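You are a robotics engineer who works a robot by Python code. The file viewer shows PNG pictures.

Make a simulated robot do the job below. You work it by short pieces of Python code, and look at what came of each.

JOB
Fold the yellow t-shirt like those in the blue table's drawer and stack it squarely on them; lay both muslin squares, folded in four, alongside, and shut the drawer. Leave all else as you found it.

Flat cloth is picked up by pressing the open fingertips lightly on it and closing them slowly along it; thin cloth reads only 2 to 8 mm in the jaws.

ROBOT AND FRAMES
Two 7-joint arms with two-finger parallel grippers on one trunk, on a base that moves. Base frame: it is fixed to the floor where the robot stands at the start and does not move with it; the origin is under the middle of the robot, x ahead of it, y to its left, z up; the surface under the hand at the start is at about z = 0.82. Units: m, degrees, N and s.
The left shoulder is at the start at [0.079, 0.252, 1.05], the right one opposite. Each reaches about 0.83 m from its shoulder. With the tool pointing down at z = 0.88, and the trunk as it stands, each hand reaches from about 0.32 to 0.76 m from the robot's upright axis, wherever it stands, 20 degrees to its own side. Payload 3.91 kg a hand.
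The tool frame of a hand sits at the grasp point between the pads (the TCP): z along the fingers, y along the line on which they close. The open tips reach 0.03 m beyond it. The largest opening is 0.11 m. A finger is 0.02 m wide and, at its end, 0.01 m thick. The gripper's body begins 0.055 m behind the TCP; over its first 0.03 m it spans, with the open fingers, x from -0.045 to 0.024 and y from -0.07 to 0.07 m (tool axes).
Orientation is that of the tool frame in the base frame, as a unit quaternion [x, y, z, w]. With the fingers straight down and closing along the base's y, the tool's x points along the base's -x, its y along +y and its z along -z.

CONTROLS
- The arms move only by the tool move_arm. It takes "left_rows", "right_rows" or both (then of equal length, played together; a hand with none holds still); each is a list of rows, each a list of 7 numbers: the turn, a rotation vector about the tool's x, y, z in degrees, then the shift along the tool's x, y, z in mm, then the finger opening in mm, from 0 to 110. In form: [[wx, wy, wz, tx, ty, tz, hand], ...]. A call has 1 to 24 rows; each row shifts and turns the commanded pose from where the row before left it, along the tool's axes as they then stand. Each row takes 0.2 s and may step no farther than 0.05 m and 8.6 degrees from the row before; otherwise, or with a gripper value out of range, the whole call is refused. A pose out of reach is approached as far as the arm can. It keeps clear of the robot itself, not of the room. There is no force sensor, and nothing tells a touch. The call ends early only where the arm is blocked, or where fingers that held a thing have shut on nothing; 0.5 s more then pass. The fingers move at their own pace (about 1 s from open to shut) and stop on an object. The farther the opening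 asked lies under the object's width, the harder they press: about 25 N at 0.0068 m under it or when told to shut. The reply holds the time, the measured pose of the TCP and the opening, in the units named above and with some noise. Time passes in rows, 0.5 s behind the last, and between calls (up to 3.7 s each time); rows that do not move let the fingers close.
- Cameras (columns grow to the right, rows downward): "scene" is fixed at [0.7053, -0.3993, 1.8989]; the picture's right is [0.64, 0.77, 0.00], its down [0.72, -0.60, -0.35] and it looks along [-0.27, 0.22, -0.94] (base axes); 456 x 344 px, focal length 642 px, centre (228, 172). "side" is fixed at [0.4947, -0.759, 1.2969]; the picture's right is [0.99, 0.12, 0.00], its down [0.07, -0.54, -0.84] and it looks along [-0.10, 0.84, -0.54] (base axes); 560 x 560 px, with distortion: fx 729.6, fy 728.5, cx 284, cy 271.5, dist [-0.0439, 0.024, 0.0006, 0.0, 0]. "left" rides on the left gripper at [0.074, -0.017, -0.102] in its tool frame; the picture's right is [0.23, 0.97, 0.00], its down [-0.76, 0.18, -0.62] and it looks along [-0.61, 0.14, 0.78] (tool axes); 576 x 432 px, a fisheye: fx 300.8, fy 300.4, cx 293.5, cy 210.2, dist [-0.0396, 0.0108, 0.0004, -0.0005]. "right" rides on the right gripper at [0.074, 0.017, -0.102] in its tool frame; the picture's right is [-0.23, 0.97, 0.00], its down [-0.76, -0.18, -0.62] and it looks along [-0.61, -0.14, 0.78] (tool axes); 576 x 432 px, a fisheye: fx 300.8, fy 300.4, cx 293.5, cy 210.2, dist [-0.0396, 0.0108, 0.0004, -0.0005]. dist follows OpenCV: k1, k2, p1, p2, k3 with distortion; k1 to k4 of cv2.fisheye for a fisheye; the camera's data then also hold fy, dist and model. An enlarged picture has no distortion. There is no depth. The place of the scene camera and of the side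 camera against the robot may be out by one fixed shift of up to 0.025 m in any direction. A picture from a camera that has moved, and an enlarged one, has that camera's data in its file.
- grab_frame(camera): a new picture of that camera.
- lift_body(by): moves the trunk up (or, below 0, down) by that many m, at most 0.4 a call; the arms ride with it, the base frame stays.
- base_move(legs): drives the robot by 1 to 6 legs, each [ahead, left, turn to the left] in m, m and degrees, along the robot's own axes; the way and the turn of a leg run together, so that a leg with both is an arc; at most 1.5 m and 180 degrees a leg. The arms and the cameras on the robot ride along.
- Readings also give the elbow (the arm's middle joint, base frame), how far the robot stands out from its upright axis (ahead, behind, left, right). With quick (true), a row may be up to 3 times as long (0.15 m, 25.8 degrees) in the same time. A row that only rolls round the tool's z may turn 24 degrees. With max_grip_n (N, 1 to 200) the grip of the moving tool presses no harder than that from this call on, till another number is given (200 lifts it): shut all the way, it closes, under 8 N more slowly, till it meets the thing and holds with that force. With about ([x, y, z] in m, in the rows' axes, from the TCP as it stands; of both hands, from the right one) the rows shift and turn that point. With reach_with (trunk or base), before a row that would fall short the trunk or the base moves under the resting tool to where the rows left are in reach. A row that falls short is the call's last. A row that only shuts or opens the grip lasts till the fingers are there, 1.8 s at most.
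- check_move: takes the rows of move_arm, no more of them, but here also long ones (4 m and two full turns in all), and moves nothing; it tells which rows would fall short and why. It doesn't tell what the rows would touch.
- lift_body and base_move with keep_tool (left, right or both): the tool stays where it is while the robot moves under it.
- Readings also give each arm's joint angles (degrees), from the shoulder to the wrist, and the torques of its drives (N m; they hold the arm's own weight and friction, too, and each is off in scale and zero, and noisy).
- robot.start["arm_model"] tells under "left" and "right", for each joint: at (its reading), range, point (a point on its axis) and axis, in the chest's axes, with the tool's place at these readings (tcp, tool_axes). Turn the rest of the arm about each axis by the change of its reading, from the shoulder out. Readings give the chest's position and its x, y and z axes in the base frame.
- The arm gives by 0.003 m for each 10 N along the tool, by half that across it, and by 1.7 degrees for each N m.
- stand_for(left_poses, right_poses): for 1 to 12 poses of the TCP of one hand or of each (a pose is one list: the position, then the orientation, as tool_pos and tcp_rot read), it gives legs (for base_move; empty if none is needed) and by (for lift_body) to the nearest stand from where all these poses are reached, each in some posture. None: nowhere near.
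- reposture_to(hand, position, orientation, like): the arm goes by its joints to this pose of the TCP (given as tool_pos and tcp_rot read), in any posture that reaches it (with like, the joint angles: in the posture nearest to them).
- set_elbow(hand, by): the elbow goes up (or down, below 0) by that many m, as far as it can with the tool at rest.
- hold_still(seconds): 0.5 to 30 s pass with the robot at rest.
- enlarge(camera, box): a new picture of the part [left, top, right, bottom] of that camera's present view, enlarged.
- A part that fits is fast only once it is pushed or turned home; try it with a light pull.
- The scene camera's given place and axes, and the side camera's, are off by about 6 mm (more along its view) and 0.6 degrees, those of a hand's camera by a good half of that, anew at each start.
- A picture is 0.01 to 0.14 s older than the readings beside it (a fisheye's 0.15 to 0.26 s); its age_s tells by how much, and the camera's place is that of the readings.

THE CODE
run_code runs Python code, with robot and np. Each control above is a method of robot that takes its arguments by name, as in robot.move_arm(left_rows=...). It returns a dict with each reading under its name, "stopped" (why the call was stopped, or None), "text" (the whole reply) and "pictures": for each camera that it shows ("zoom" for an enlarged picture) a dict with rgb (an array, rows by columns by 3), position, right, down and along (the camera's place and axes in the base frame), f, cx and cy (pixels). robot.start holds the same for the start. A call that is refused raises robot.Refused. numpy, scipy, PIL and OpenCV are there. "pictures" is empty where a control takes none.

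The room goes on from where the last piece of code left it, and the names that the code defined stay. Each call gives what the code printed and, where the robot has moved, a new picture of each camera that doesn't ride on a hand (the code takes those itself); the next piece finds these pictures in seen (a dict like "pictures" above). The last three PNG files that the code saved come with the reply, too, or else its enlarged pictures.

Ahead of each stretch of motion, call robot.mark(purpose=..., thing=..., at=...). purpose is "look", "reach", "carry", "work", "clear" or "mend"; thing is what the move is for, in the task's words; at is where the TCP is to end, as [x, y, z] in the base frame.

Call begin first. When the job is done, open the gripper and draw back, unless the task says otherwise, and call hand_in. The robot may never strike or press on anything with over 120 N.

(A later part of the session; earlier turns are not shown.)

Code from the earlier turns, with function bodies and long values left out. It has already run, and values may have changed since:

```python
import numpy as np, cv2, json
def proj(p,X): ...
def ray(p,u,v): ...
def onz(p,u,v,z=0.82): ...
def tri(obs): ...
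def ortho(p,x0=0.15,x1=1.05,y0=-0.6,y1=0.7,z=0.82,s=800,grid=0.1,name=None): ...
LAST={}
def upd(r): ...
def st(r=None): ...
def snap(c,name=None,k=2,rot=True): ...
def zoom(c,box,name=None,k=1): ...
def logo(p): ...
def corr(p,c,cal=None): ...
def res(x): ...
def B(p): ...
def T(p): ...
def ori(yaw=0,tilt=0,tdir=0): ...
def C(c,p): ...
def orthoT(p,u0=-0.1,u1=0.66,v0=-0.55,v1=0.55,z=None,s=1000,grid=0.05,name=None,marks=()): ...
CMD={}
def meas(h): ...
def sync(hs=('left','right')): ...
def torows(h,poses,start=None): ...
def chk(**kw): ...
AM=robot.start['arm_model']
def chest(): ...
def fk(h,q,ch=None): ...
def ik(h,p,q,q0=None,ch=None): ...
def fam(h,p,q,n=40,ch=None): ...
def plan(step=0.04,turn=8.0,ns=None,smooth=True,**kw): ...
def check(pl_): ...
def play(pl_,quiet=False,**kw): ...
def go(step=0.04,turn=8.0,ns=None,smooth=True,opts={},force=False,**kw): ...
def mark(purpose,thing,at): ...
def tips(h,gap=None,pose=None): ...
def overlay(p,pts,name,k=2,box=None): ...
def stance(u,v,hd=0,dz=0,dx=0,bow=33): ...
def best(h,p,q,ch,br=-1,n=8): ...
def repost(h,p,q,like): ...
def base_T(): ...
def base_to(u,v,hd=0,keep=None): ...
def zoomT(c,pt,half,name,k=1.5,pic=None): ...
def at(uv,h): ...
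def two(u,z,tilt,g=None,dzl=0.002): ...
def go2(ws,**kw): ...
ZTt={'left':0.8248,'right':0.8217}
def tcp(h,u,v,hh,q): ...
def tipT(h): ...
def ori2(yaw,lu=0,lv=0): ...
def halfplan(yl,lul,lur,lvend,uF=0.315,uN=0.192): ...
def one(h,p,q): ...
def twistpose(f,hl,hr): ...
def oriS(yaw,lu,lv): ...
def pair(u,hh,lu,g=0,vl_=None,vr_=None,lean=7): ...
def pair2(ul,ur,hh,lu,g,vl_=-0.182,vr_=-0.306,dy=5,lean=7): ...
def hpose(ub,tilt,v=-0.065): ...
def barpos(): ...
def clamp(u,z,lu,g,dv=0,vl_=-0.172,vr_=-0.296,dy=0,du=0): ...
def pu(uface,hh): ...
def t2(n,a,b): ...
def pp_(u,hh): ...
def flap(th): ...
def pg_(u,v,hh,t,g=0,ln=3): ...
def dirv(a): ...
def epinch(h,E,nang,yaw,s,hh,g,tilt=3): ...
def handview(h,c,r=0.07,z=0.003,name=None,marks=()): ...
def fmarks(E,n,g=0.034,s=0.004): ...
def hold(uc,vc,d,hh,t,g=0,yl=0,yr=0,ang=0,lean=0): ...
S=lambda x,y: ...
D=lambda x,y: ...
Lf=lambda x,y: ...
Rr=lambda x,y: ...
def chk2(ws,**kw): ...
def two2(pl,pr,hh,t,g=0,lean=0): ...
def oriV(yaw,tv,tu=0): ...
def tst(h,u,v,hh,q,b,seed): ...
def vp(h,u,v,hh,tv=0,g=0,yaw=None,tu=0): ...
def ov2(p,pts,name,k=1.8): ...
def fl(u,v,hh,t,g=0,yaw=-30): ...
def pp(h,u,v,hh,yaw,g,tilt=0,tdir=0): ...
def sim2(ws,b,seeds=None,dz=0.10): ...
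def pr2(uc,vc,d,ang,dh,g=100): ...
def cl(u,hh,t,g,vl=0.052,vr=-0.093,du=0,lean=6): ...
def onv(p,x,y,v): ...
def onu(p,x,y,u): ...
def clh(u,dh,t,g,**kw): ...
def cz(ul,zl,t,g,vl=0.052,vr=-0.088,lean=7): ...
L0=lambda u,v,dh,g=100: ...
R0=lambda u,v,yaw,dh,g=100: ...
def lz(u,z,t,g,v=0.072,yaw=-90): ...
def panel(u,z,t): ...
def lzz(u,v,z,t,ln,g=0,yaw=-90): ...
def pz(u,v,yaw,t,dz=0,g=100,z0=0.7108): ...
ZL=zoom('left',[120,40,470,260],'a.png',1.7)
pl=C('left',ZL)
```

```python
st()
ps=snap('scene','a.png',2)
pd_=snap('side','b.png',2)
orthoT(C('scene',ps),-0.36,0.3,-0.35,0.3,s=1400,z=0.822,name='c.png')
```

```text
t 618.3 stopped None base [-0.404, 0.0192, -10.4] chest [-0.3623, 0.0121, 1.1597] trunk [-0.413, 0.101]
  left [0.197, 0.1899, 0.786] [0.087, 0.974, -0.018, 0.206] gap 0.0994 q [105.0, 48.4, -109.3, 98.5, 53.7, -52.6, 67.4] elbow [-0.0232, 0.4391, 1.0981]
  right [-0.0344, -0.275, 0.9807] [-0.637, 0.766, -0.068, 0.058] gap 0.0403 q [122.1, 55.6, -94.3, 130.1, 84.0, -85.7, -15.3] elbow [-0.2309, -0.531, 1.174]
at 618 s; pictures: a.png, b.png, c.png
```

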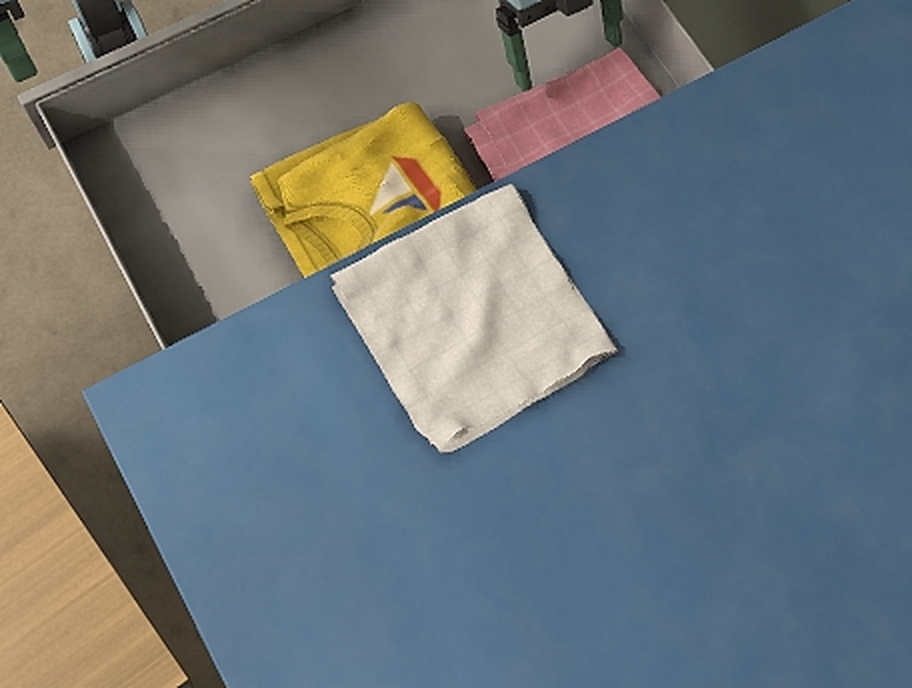

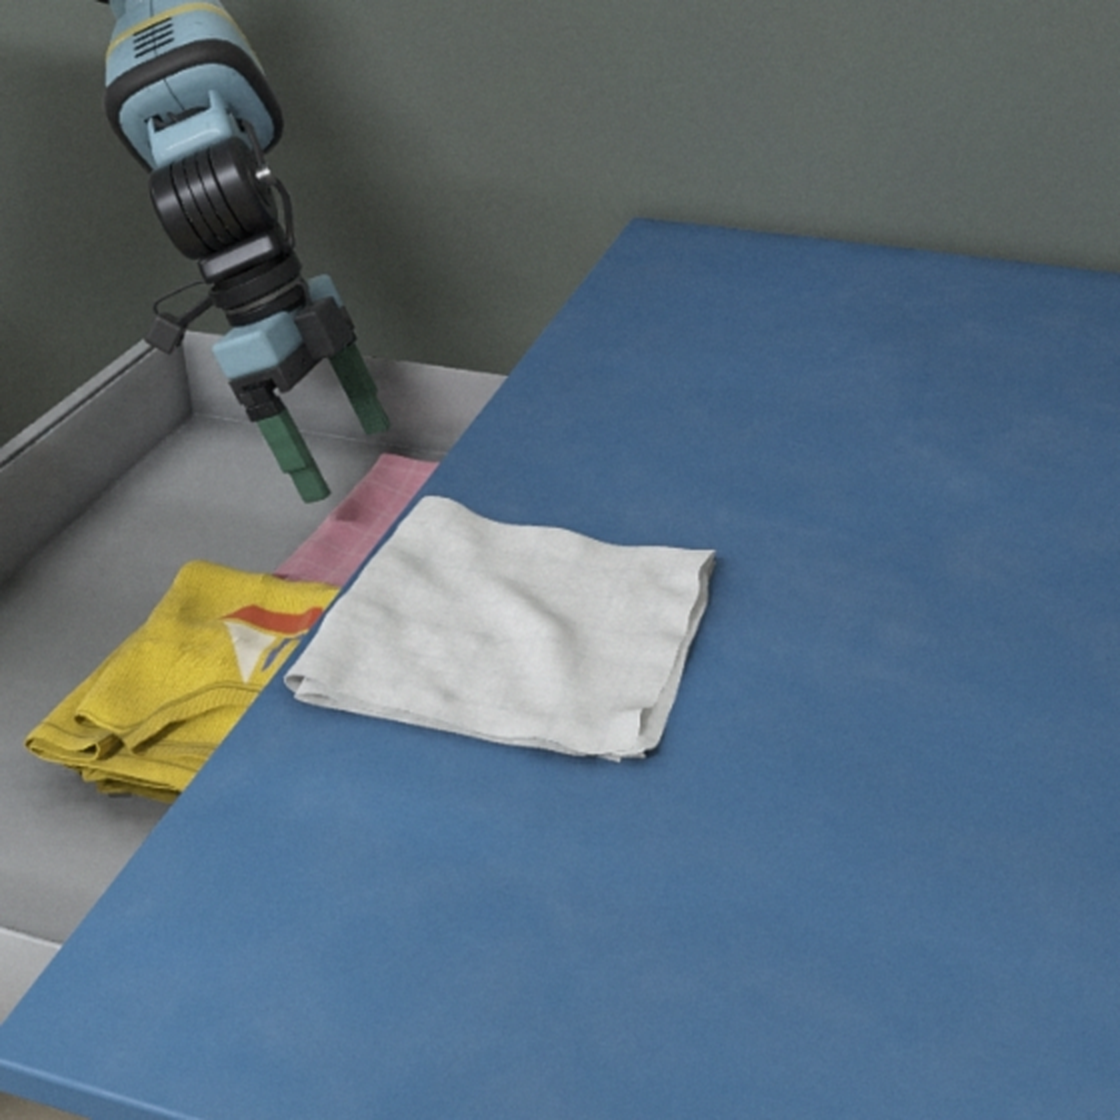

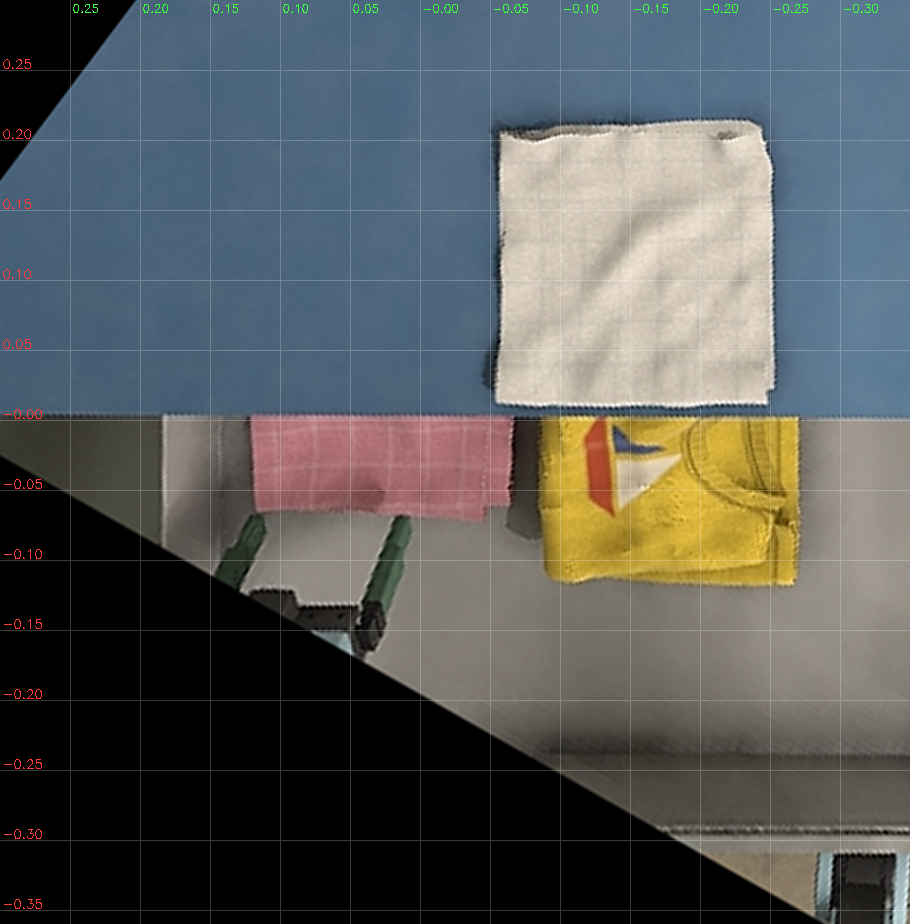

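```python
def hz(u,vc,z,t,g=0,d=0.136,lean=6,ll=None,lr=None):
    a=oriS(-90,t,-(lean if ll is None else ll)); b=oriS(90,t,(lean if lr is None else lr))
    return dict(left=(tcp('left',u,vc+d/2,z-0.819-0.0058+0.0058+ (0.819+0.0-0.8248)+0.0,a),a,g),right=(tcp('right',u,vc-d/2,z-0.8248,b),b,g))
def hz(u,vc,z,t,g=0,d=0.136,lean=6,ll=None,lr=None):
    "z is the left hand's told tip height; the right hand gets the same true height"
    a=oriS(-90,t,-(lean if ll is None else ll)); b=oriS(90,t,(lean if lr is None else lr)); hh=z-ZTt['left']
    return dict(left=(tcp('left',u,vc+d/2,hh,a),a,g),right=(tcp('right',u,vc-d/2,hh,b),b,g))
ws=[hz(-0.055,-0.153,0.824,64,44),hz(-0.003,-0.153,0.827,67,42),hz(0.0,-0.153,0.92,55),hz(-0.01,-0.14,1.02,40),hz(-0.07,0.0,1.0,30),hz(-0.075,0.07,0.895,25),hz(-0.17,0.07,0.83,20),hz(-0.265,0.07,0.738,10)]
print(base_T())
seed={'left':[105,48,-109,98,53,-52,-20],'right':LAST['right_joint angles']}
for b in [(-0.679,-0.179,0),(-0.66,-0.12,0),(-0.66,-0.065,0)]:
    print(b); sim2(ws,b,seed)
print([AM[h]['range'] for h in('left','right')])
```

```text
[-0.67919931 -0.17920811 -0.2       ]
(-0.679, -0.179, 0)
left 0.0 [93, 30, -102, 100, -4, -65, 12] [-0.34, 0.21, 1.03] right 0.0 [97, 20, -108, 95, -1, -68, 17] [-0.32, -0.52, 1.04]
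left 0.0 [93, 26, -101, 89, -6, -57, 13] [-0.33, 0.19, 1.03] right 0.0 [97, 17, -107, 84, -3, -60, 18] [-0.31, -0.5, 1.04]
left 0.0 [107, 29, -97, 96, 26, -60, -4] [-0.32, 0.21, 1.1] right 0.0 [110, 20, -102, 91, 27, -62, 1] [-0.3, -0.52, 1.12]
left 0.0 [118, 29, -87, 92, 59, -71, -25] [-0.32, 0.21, 1.17] right 0.0 [120, 18, -90, 85, 58, -71, -19] [-0.3, -0.5, 1.17]
left 0.0 [117, 51, -86, 103, 72, -72, -37] [-0.39, 0.31, 1.16] right 0.0 [119, -4, -88, 70, 65, -79, -15] [-0.29, -0.38, 1.17]
left 0.0 [108, 57, -90, 98, 72, -62, -47] [-0.42, 0.34, 1.12] right 0.0 [109, -20, -92, 45, 64, -70, -22] [-0.32, -0.29, 1.12]
left 0.0 [101, 66, -94, 113, 66, -60, -38] [-0.46, 0.36, 1.11] right 0.0 [103, -15, -96, 66, 60, -74, -5] [-0.32, -0.32, 1.08]
left 0.0 [92, 68, -100, 117, 61, -56, -33] [-0.49, 0.37, 1.09] right 0.0 [92, -14, -101, 71, 60, -72, 2] [-0.33, -0.32, 1.02]
(-0.66, -0.12, 0)
left 0.0 [93, 21, -104, 99, -3, -72, 14] [-0.31, 0.22, 1.02] right 0.0 [95, 31, -106, 104, -5, -67, 16] [-0.33, -0.52, 1.04]
left 0.0 [94, 18, -104, 88, -4, -64, 14] [-0.3, 0.21, 1.03] right 0.0 [95, 28, -106, 93, -7, -60, 17] [-0.32, -0.5, 1.04]
left 0.0 [107, 21, -97, 95, 25, -67, -1] [-0.29, 0.22, 1.1] right 0.0 [110, 31, -101, 101, 25, -61, 0] [-0.3, -0.52, 1.12]
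left 0.0 [117, 22, -85, 92, 55, -76, -19] [-0.28, 0.23, 1.16] right 0.0 [120, 28, -91, 96, 59, -71, -19] [-0.3, -0.5, 1.18]
left 0.0 [115, 45, -83, 108, 68, -77, -28] [-0.35, 0.35, 1.15] right 0.0 [120, 8, -90, 86, 66, -79, -11] [-0.27, -0.39, 1.18]
left 0.0 [106, 53, -88, 104, 67, -66, -36] [-0.38, 0.38, 1.12] right 0.0 [110, -6, -94, 69, 63, -73, -12] [-0.28, -0.31, 1.12]
left 0.0 [99, 61, -92, 119, 59, -65, -26] [-0.42, 0.41, 1.1] right 0.0 [104, -3, -98, 84, 59, -76, 2] [-0.28, -0.32, 1.08]
left 0.0 [89, 62, -98, 123, 54, -62, -21] [-0.44, 0.41, 1.07] right 0.0 [94, -4, -103, 88, 58, -73, 9] [-0.3, -0.32, 1.02]
(-0.66, -0.065, 0)
left 0.0 [94, 11, -105, 92, 0, -74, 15] [-0.3, 0.22, 1.02] right 0.0 [93, 40, -104, 107, -8, -62, 14] [-0.35, -0.51, 1.04]
left 0.0 [95, 9, -105, 81, -1, -66, 16] [-0.29, 0.21, 1.03] right 0.0 [93, 36, -103, 96, -9, -55, 15] [-0.34, -0.49, 1.04]
left 0.0 [107, 12, -97, 88, 25, -69, 0] [-0.28, 0.23, 1.1] right 0.0 [109, 39, -101, 104, 25, -57, -3] [-0.33, -0.5, 1.12]
left 0.0 [116, 13, -84, 86, 54, -78, -18] [-0.27, 0.23, 1.16] right 0.0 [121, 36, -92, 99, 60, -68, -23] [-0.32, -0.49, 1.18]
left 0.0 [114, 37, -82, 106, 65, -80, -23] [-0.32, 0.36, 1.15] right 0.0 [121, 17, -91, 94, 67, -78, -11] [-0.28, -0.38, 1.18]
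left 0.0 [105, 46, -86, 105, 63, -70, -29] [-0.35, 0.41, 1.11] right 0.0 [112, 4, -96, 80, 63, -72, -10] [-0.27, -0.31, 1.13]
left 0.0 [98, 52, -90, 119, 56, -70, -19] [-0.39, 0.43, 1.08] right 0.0 [106, 6, -100, 94, 59, -75, 3] [-0.27, -0.32, 1.09]
left 0.0 [87, 53, -96, 123, 51, -67, -14] [-0.41, 0.44, 1.04] right 0.0 [95, 5, -105, 98, 56, -73, 10] [-0.29, -0.32, 1.03]
[[[-66.0, 170.0], [-23.0, 147.0], [-147.0, 147.0], [2.0, 144.0], [-164.0, 164.0], [-115.0, 115.0], [-172.0, 172.0]], [[-66.0, 170.0], [-23.0, 147.0], [-147.0, 147.0], [2.0, 144.0], [-164.0, 164.0], [-115.0, 115.0], [-172.0, 172.0]]]
at 618 s; pictures: none, as the robot has not moved
```

```python
pre=[dict(left=pp('left',-0.12,0.03,0.05,0,100,30),right=(None,None,None)),dict(left=pp('left',0.06,-0.153,0.007,0,100,35),right=(None,None,None)),
     dict(left=pp('left',0.0,-0.13,0.04,-30,70,45),right=hz(-0.12,-0.18,0.87,50,44)['right'])]
print(chk2(pre+ws))
```

```text
right hand would fall short: row 21 (row 21: the arm would meet the robot's body; short by 0.04 m and 2.0 degrees; another posture of the arm reaches the last pose; with reach_with the robot looks for a place from which the rows are in reach)
at 618 s; pictures: scene, side
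```

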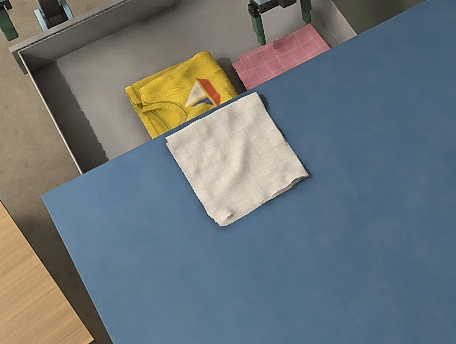

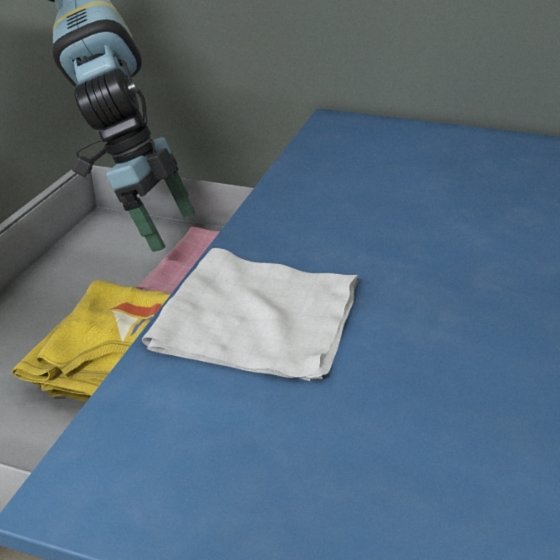

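```python
mark('reach','white muslin square',pp('left',0.068,-0.153,0.0044,0,100,33)[0])
ok=go(left=[pp('left',-0.105,0.07,0.02,0,100,26),pp('left',-0.03,-0.05,0.055,0,100,30),pp('left',0.062,-0.148,0.035,0,100,33),pp('left',0.068,-0.153,0.0044,0,100,33)],step=[0.045,0.045,0.04,0.012])
print(tipT('left'))
snap('left','a.png',1.5); zoom('side',[120,200,380,400],'b.png')
```

```text
left at [ 0.0517 -0.1526  0.8579] err mm [0.1 0.4 3.5] deg 0.5 gap 0.0994 q [106.0, -2.0, -99.0, 40.0, 63.0, -54.0, 55.0] elb [-0.29  0.03  1.09]
[ 0.06826293 -0.15280486  0.00805434]
at 622 s; pictures: scene, side, a.png, b.png
```

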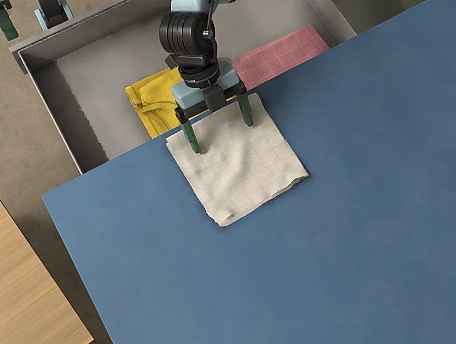

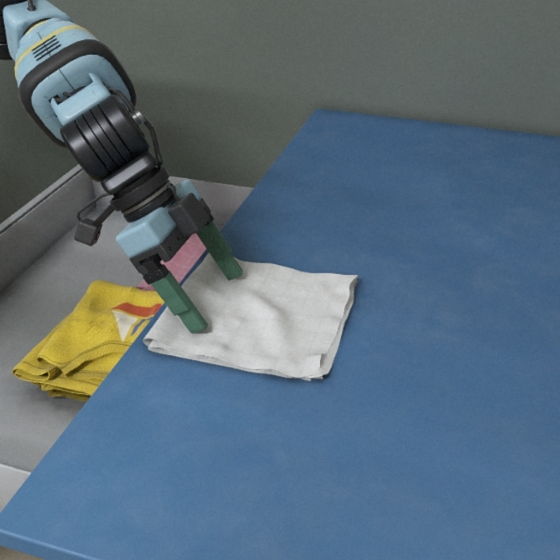

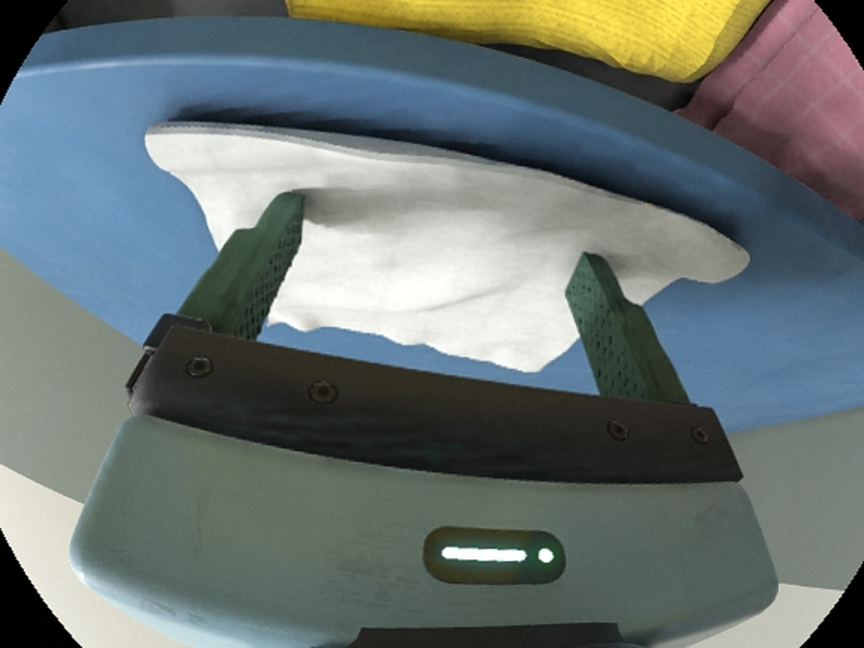

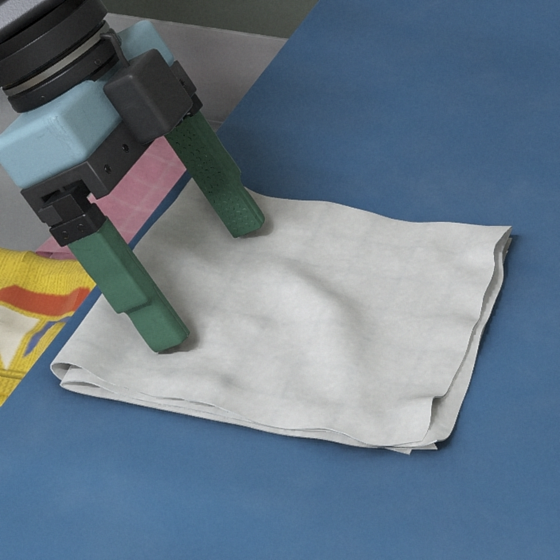

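```python
mark('work','white muslin square',pp('left',0.028,-0.153,0.0055,0,100,33)[0])
ok=go(left=[pp('left',0.028,-0.153,0.0055,0,100,33)],step=0.01)
print(tipT('left'))
snap('left','a.png',1.5); zoom('side',[100,200,360,400],'b.png')
orthoT(C('scene',zoom('scene',[130,60,330,240])),-0.08,0.24,-0.31,0.01,s=2200,z=0.824,name='c.png',grid=0.02);
```

```text
left at [ 0.0122 -0.1531  0.8578] err mm [ 0.5 -0.1  2.3] deg 0.5 gap 0.0994 q [108.0, 5.0, -103.0, 59.0, 59.0, -58.0, 68.0] elb [-0.29  0.07  1.1 ]
[ 0.02871054 -0.15321548  0.00795434]
at 623 s; pictures: scene, side, a.png, b.png, c.png
```

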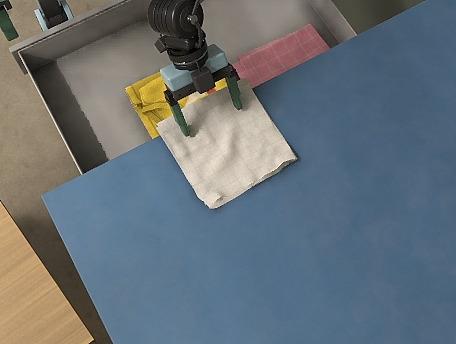

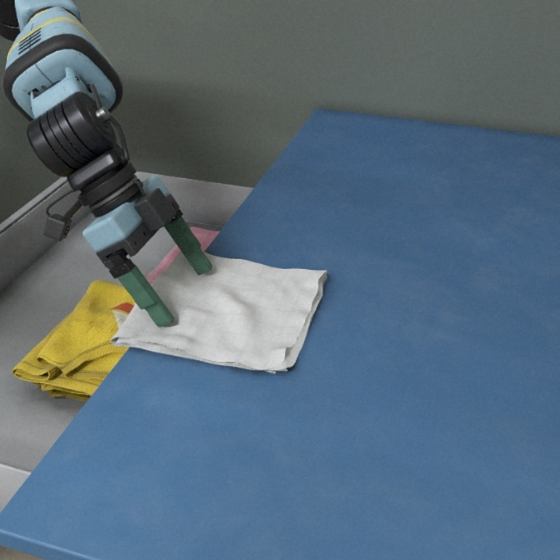

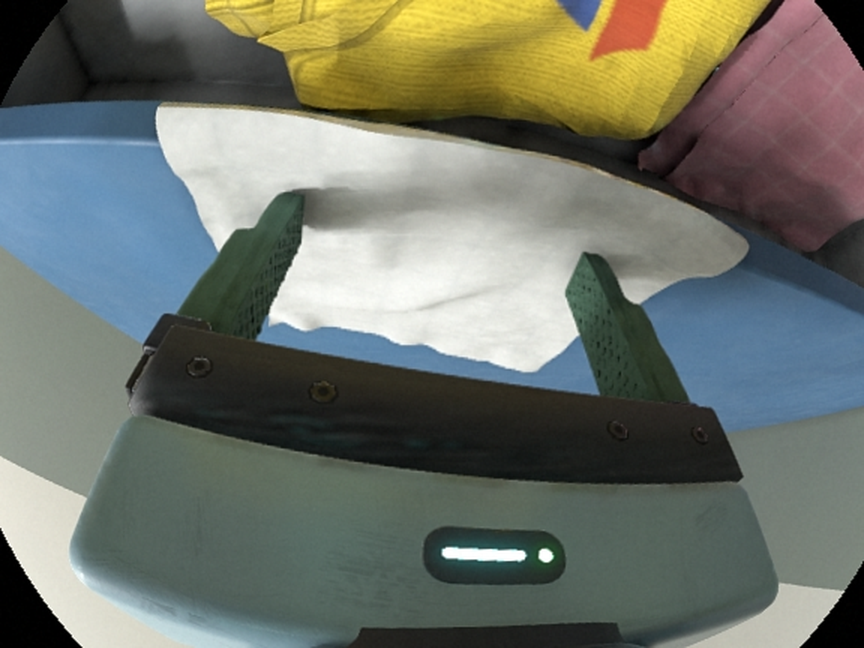

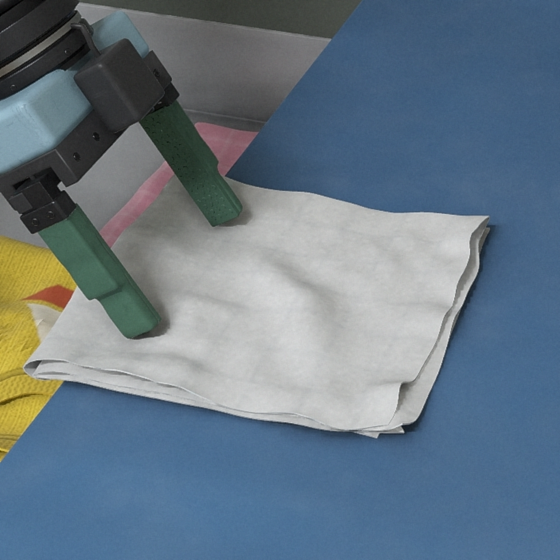

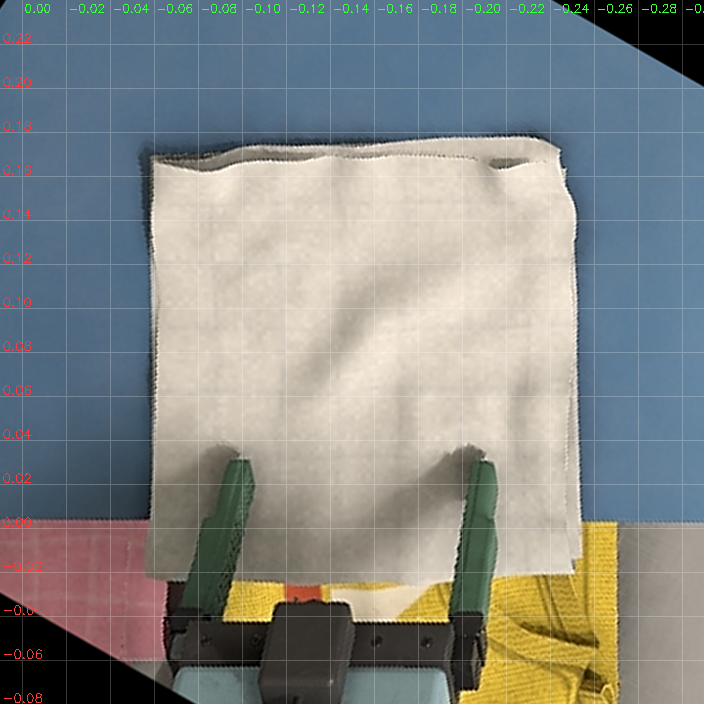

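```python
VC=-0.154
w3=hz(-0.072,VC,0.848,58,46,d=0.146); w4=hz(-0.052,VC,0.826,65,44)
ws=[dict(left=pp('left',0.022,-0.148,0.03,-6,92,35),right=two2((0,0),(-0.225,-0.375),0.115,18,42,2)['right']),
    dict(left=pp('left',-0.04,-0.105,0.052,-50,65,46),right=two2((0,0),(-0.13,-0.29),0.06,42,44,4)['right']),w3,w4]
mark('reach','white muslin square',hz(-0.003,VC,0.827,67,42)['left'][0])
ok=go2(ws,step=[0.04,0.04,0.035,0.02])
snap('left','a.png',1.5); zoom('side',[20,200,260,420],'b.png'); snap('right','c.png',1.5);
```

```text
left at [-0.0795 -0.0823  0.8379] err mm [-0.4  0.6 -0.7] deg 0.2 gap 0.0436 q [110.0, 23.0, -125.0, 101.0, 0.0, -66.0, 33.0] elb [-0.3   0.18  1.1 ]
right at [-0.0793 -0.2249  0.8343] err mm [-0.3  0.2 -1.2] deg 0.2 gap 0.0436 q [96.0, 20.0, -107.0, 95.0, -2.0, -68.0, 16.0] elb [-0.32 -0.52  1.03]
at 627 s; pictures: scene, side, a.png, b.png, c.png
```

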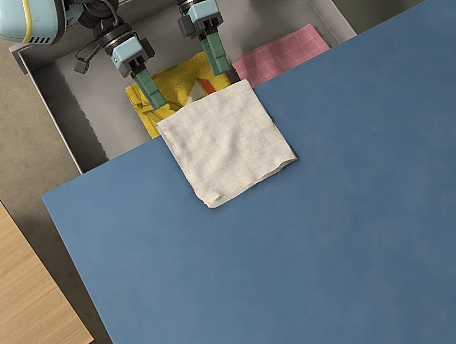

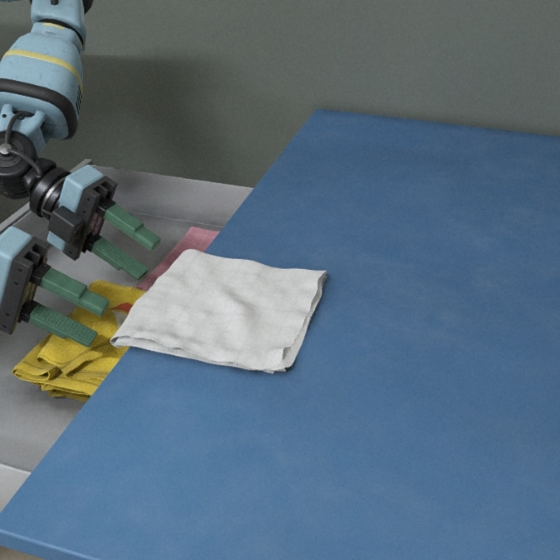

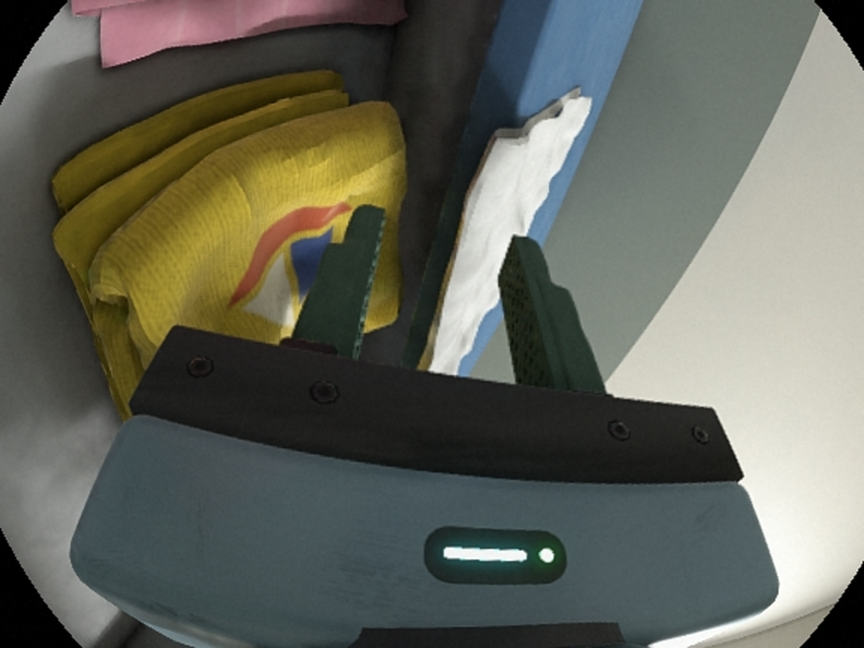

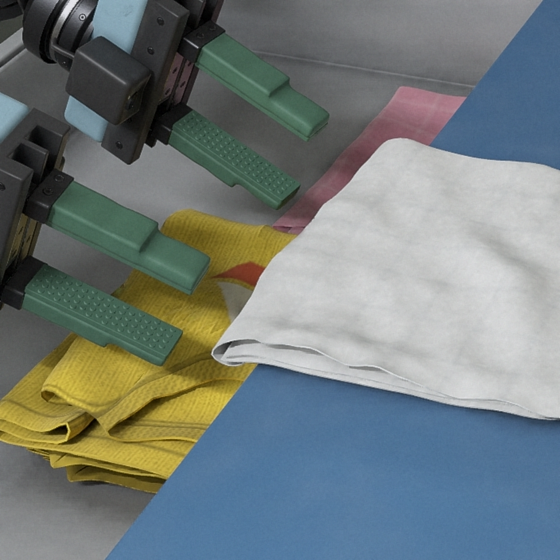

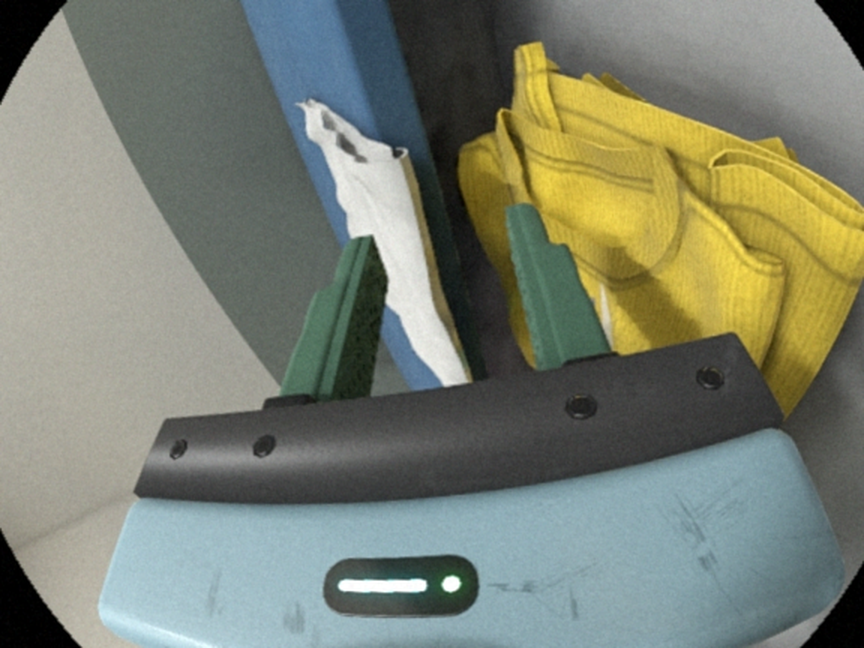

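```python
ok=go2([hz(-0.003,VC,0.8275,68,42)],step=0.018)
zoom('side',[40,200,280,420],'a.png')
e=[float(np.linalg.norm(T(meas(h)[0])-T(CMD[h][0]))) for h in('left','right')]; print(e)
if ok and max(e)<0.003:
    ok=go2([hz(-0.003,VC,0.8275,68,0)])
zoom('side',[40,200,280,420],'b.png'); snap('left','c.png',1.5);
```

```text
left at [-0.0307 -0.0824  0.8377] err mm [-0.   0.4 -1. ] deg 0.1 gap 0.0436 q [109.0, 21.0, -124.0, 90.0, -2.0, -60.0, 33.0] elb [-0.3   0.17  1.09]
right at [-0.0306 -0.2249  0.8351] err mm [ 0.1  0.3 -0.5] deg 0.3 gap 0.0436 q [97.0, 17.0, -107.0, 84.0, -4.0, -61.0, 18.0] elb [-0.31 -0.5   1.04]
[0.0010662160587812358, 0.0005568336494451502]
left at [-0.0303 -0.0818  0.8391] err mm [0.4 1.1 0.4] deg 0.2 gap 0.0032 q [109.0, 21.0, -124.0, 90.0, -2.0, -60.0, 33.0] elb [-0.3   0.17  1.09]
right at [-0.0302 -0.2249  0.8381] err mm [0.4 0.2 2.5] deg 0.5 gap 0.0032 q [97.0, 17.0, -107.0, 84.0, -4.0, -61.0, 18.0] elb [-0.31 -0.5   1.04]
at 629 s; pictures: scene, side, a.png, b.png, c.png
```

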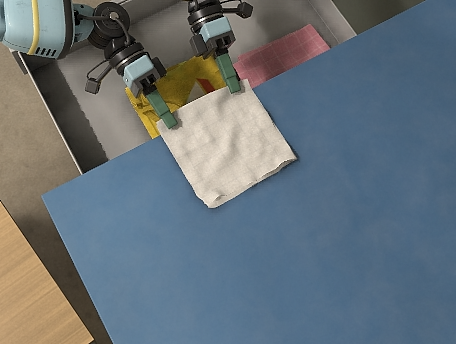

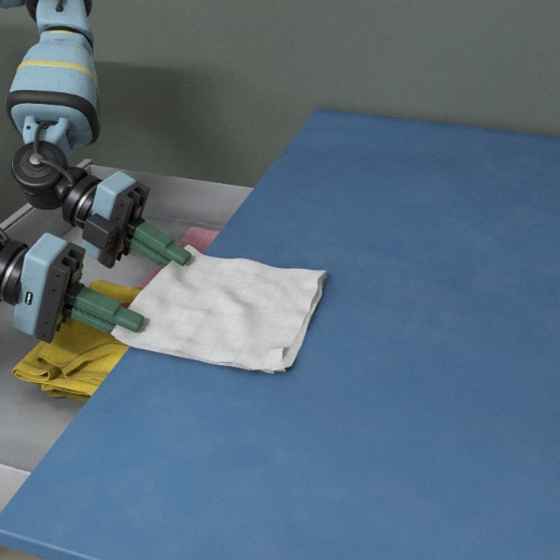

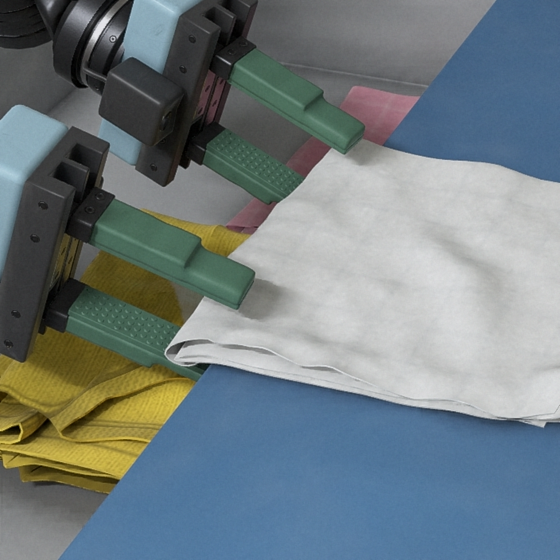

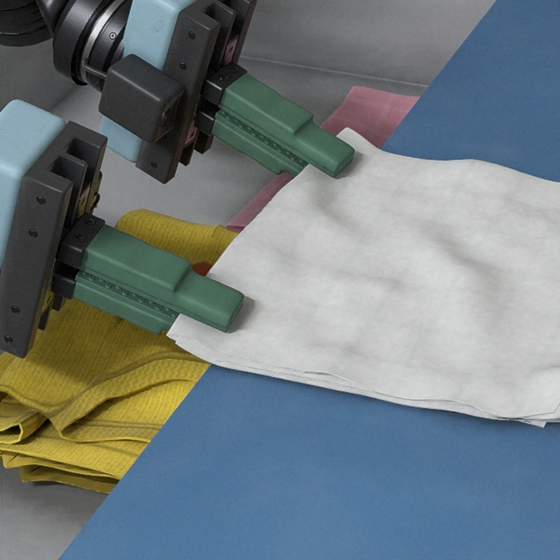

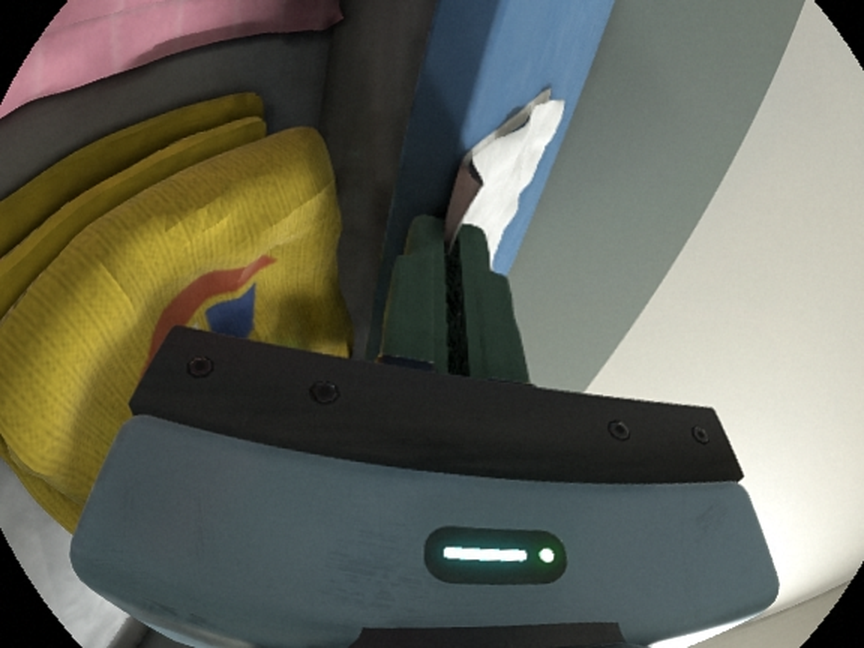

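```python
ws=[hz(-0.002,VC,0.85,65),hz(0.002,VC,0.92,54),hz(0.0,VC,0.985,42),hz(-0.02,VC+0.01,1.022,32)]
mark('carry','white muslin square',hz(-0.265,0.07,0.738,10)['left'][0])
ok=go2(ws,step=[0.012,0.022,0.022,0.018])
snap('side','a.png',1.6); snap('left','b.png',1.5); snap('right','c.png',1.5);
```

```text
left at [-0.0361 -0.0721  1.0467] err mm [-0.3  0.7 -0.6] deg 0.1 gap 0.0029 q [141.0, 24.0, -118.0, 89.0, 87.0, -54.0, -23.0] elb [-0.33  0.18  1.28]
right at [-0.0355 -0.2146  1.0434] err mm [ 0.3  0.6 -0.8] deg 0.1 gap 0.0032 q [123.0, 16.0, -92.0, 81.0, 70.0, -73.0, -24.0] elb [-0.3  -0.5   1.19]
at 633 s; pictures: scene, side, a.png, b.png, c.png
```

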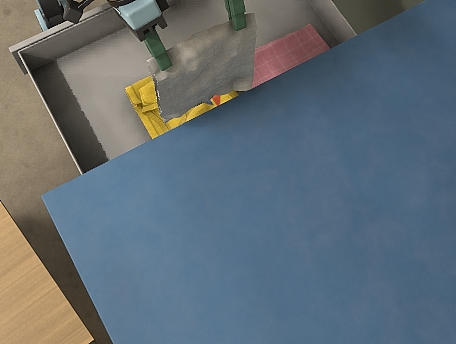

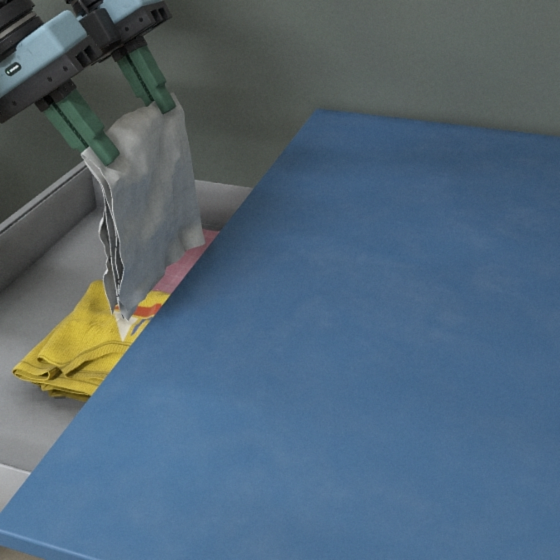

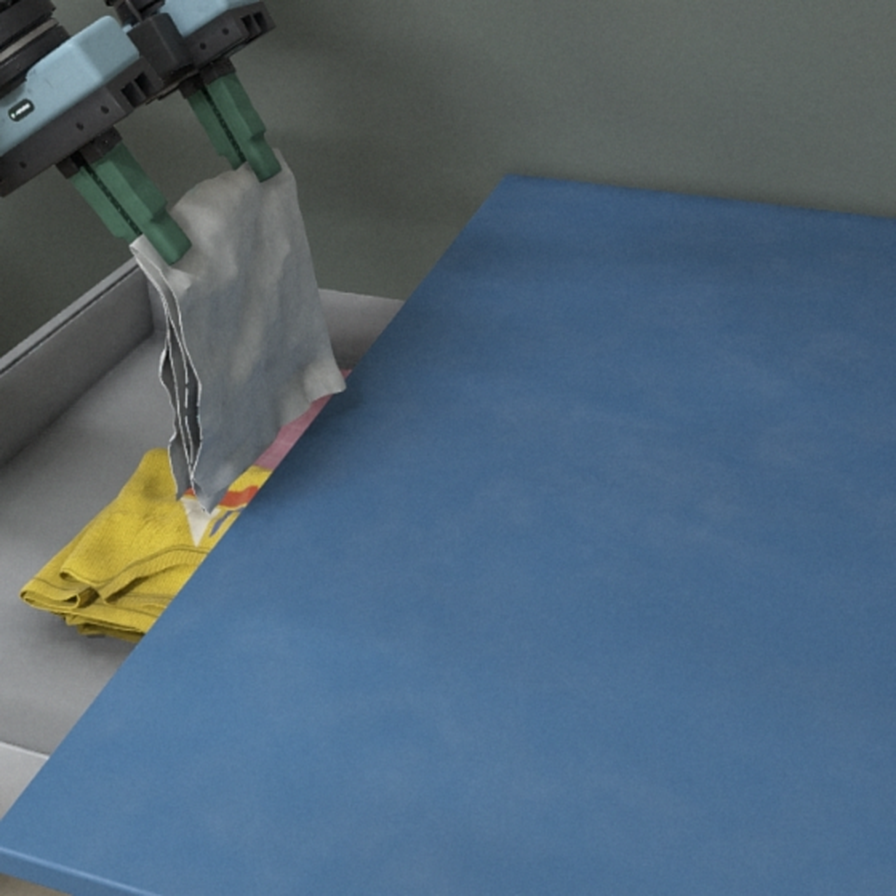

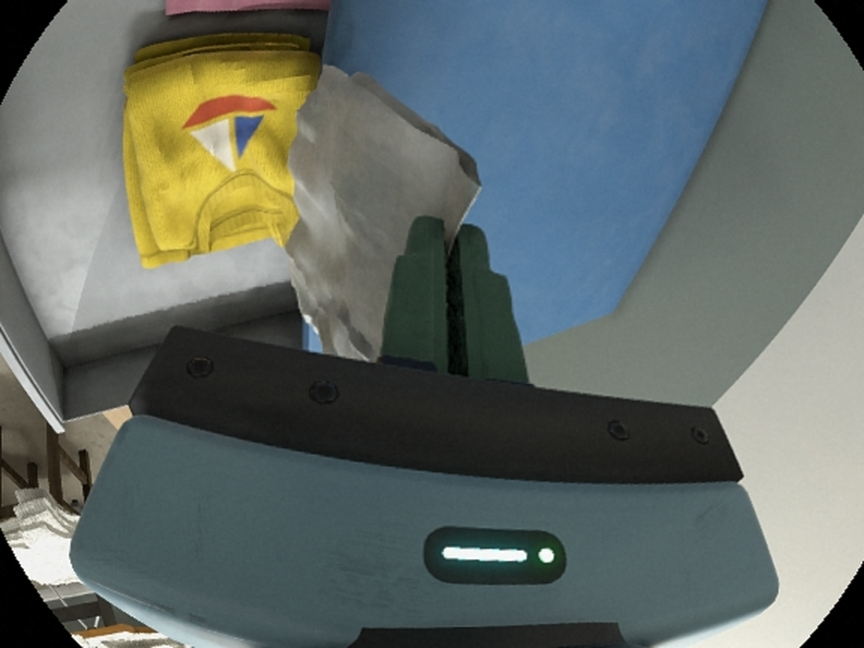

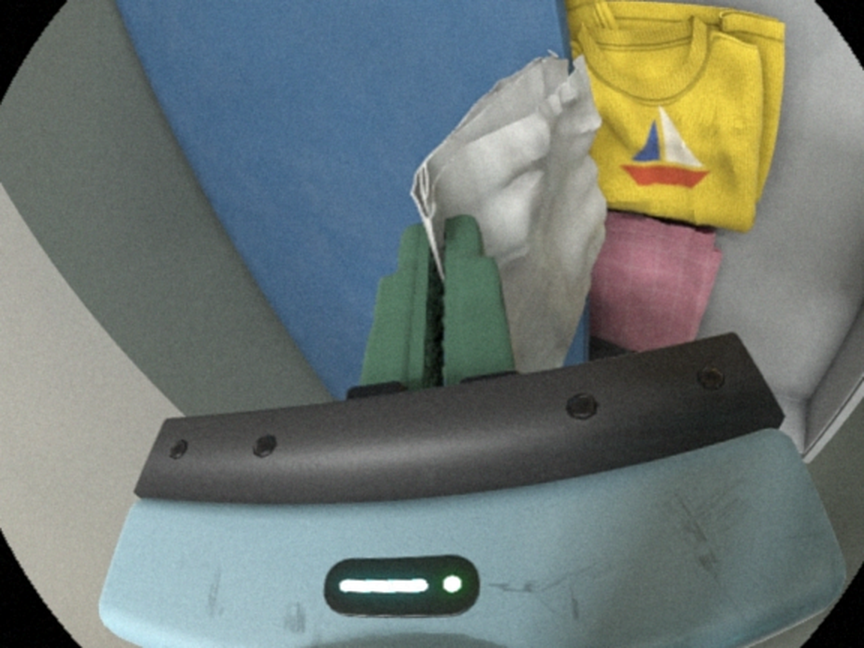

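```python
for b in [(-0.679,-0.10,0),(-0.679,-0.08,0)]:
    print(b); dv=b[1]+0.179
    sim2([hz(-0.02,VC+0.01+dv,1.022,32),hz(-0.05,0.02,1.0,30),hz(-0.075,0.07,0.895,25),hz(-0.17,0.07,0.83,20),hz(-0.265,0.07,0.738,10),hz(-0.27,0.07,0.82,8,40)],b)
```

```text
(-0.679, -0.1, 0)
left 0.0 [141, 23, -118, 87, 87, -54, -24] [-0.33, 0.26, 1.27] right 0.0 [123, 17, -92, 81, 70, -73, -24] [-0.3, -0.42, 1.19]
left 0.0 [142, 37, -121, 98, 85, -52, -27] [-0.36, 0.33, 1.27] right 0.0 [121, 5, -92, 76, 69, -75, -17] [-0.29, -0.35, 1.18]
left 0.0 [134, 42, -127, 100, 79, -46, -28] [-0.37, 0.36, 1.22] right 0.0 [112, -4, -97, 68, 66, -70, -14] [-0.29, -0.3, 1.13]
left 0.0 [130, 49, -130, 115, 65, -47, -14] [-0.39, 0.39, 1.19] right 0.0 [107, -1, -100, 84, 62, -72, 0] [-0.29, -0.32, 1.1]
left 0.0 [119, 49, -134, 119, 57, -46, -6] [-0.39, 0.39, 1.14] right 0.0 [97, -1, -105, 88, 60, -70, 7] [-0.31, -0.32, 1.04]
left 0.0 [130, 54, -131, 127, 72, -54, -14] [-0.41, 0.41, 1.19] right 0.0 [104, 1, -99, 95, 69, -78, 7] [-0.3, -0.33, 1.08]
(-0.679, -0.08, 0)
left 0.0 [141, 23, -118, 87, 87, -54, -24] [-0.33, 0.28, 1.27] right 0.0 [123, 17, -92, 81, 70, -73, -24] [-0.3, -0.4, 1.19]
left 0.0 [142, 34, -121, 97, 85, -53, -25] [-0.35, 0.34, 1.27] right 0.0 [121, 8, -92, 79, 69, -74, -17] [-0.29, -0.35, 1.19]
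left 0.0 [134, 40, -126, 100, 79, -46, -25] [-0.36, 0.37, 1.22] right 0.0 [112, 0, -97, 72, 66, -70, -14] [-0.29, -0.3, 1.13]
left 0.0 [129, 45, -129, 115, 65, -48, -11] [-0.37, 0.39, 1.19] right 0.0 [107, 3, -100, 88, 61, -72, 1] [-0.29, -0.32, 1.1]
left 0.0 [118, 46, -133, 119, 57, -47, -3] [-0.37, 0.39, 1.14] right 0.0 [97, 2, -105, 92, 59, -70, 7] [-0.31, -0.32, 1.04]
left 0.0 [130, 50, -130, 127, 71, -54, -10] [-0.39, 0.41, 1.19] right 0.0 [104, 4, -99, 99, 68, -78, 8] [-0.3, -0.33, 1.08]
at 633 s; pictures: none, as the robot has not moved
```

```python
base_to(-0.679,-0.08,0)
for h in('left','right'): CMD[h][2]=0
print([ (T(meas(h)[0]).round(4), tipT(h).round(4)) for h in('left','right')])
VT=0.068
wsA=[hz(-0.05,0.025,1.0,30),hz(-0.078,VT,0.915,26)]
wsB=[hz(-0.095,VT,0.886,24),hz(-0.135,VT,0.858,22),hz(-0.185,VT,0.82,18),hz(-0.232,VT,0.775,13),hz(-0.262,VT,0.741,9)]
print(chk2(wsA+wsB))
```

```text
base [-0.678 -0.077 -0.5  ] None t 638.4 [array([-0.035,  0.029,  1.047]), array([-0.035, -0.114,  1.043])]
[(array([-0.0353,  0.0286,  1.0466]), array([-0.0195,  0.0255,  0.1965])), (array([-0.0347, -0.1137,  1.0433]), array([-0.0188, -0.1106,  0.1963]))]
every row is in reach
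at 639 s; pictures: scene, side
```

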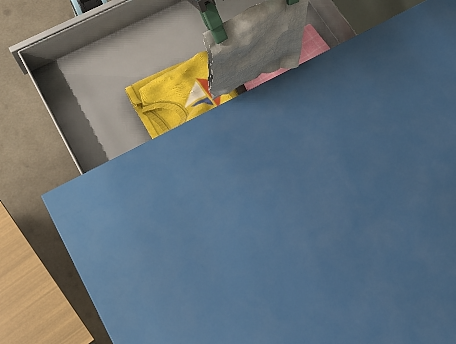

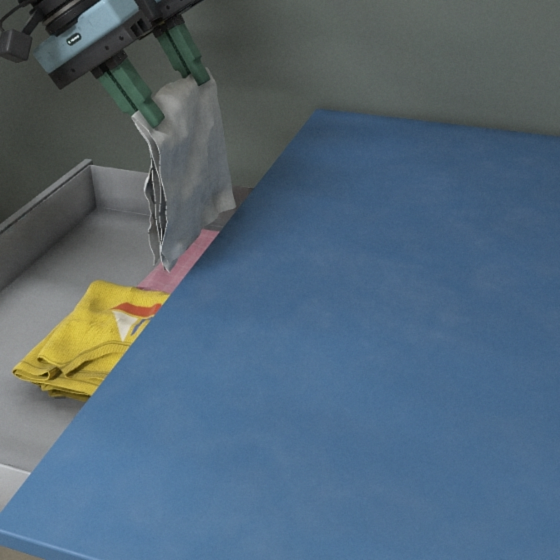

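```python
wsA=[hz(-0.045,0.04,1.0,30),hz(-0.06,VT,0.916,26)]
ok=go2(wsA,step=[0.025,0.02])
zoom('side',[60,90,300,330],'a.png'); snap('left','b.png',1.5); snap('right','c.png',1.5);
```

```text
left at [-0.0738  0.1391  0.9428] err mm [-0.7 -0.  -0. ] deg 0.2 gap 0.0029 q [135.0, 40.0, -124.0, 99.0, 80.0, -48.0, -27.0] elb [-0.35  0.37  1.22]
right at [-0.0736 -0.0034  0.9404] err mm [-0.5 -0.2  0.7] deg 0.2 gap 0.0032 q [114.0, -0.0, -95.0, 70.0, 67.0, -71.0, -16.0] elb [-0.29 -0.3   1.14]
at 642 s; pictures: scene, side, a.png, b.png, c.png
```

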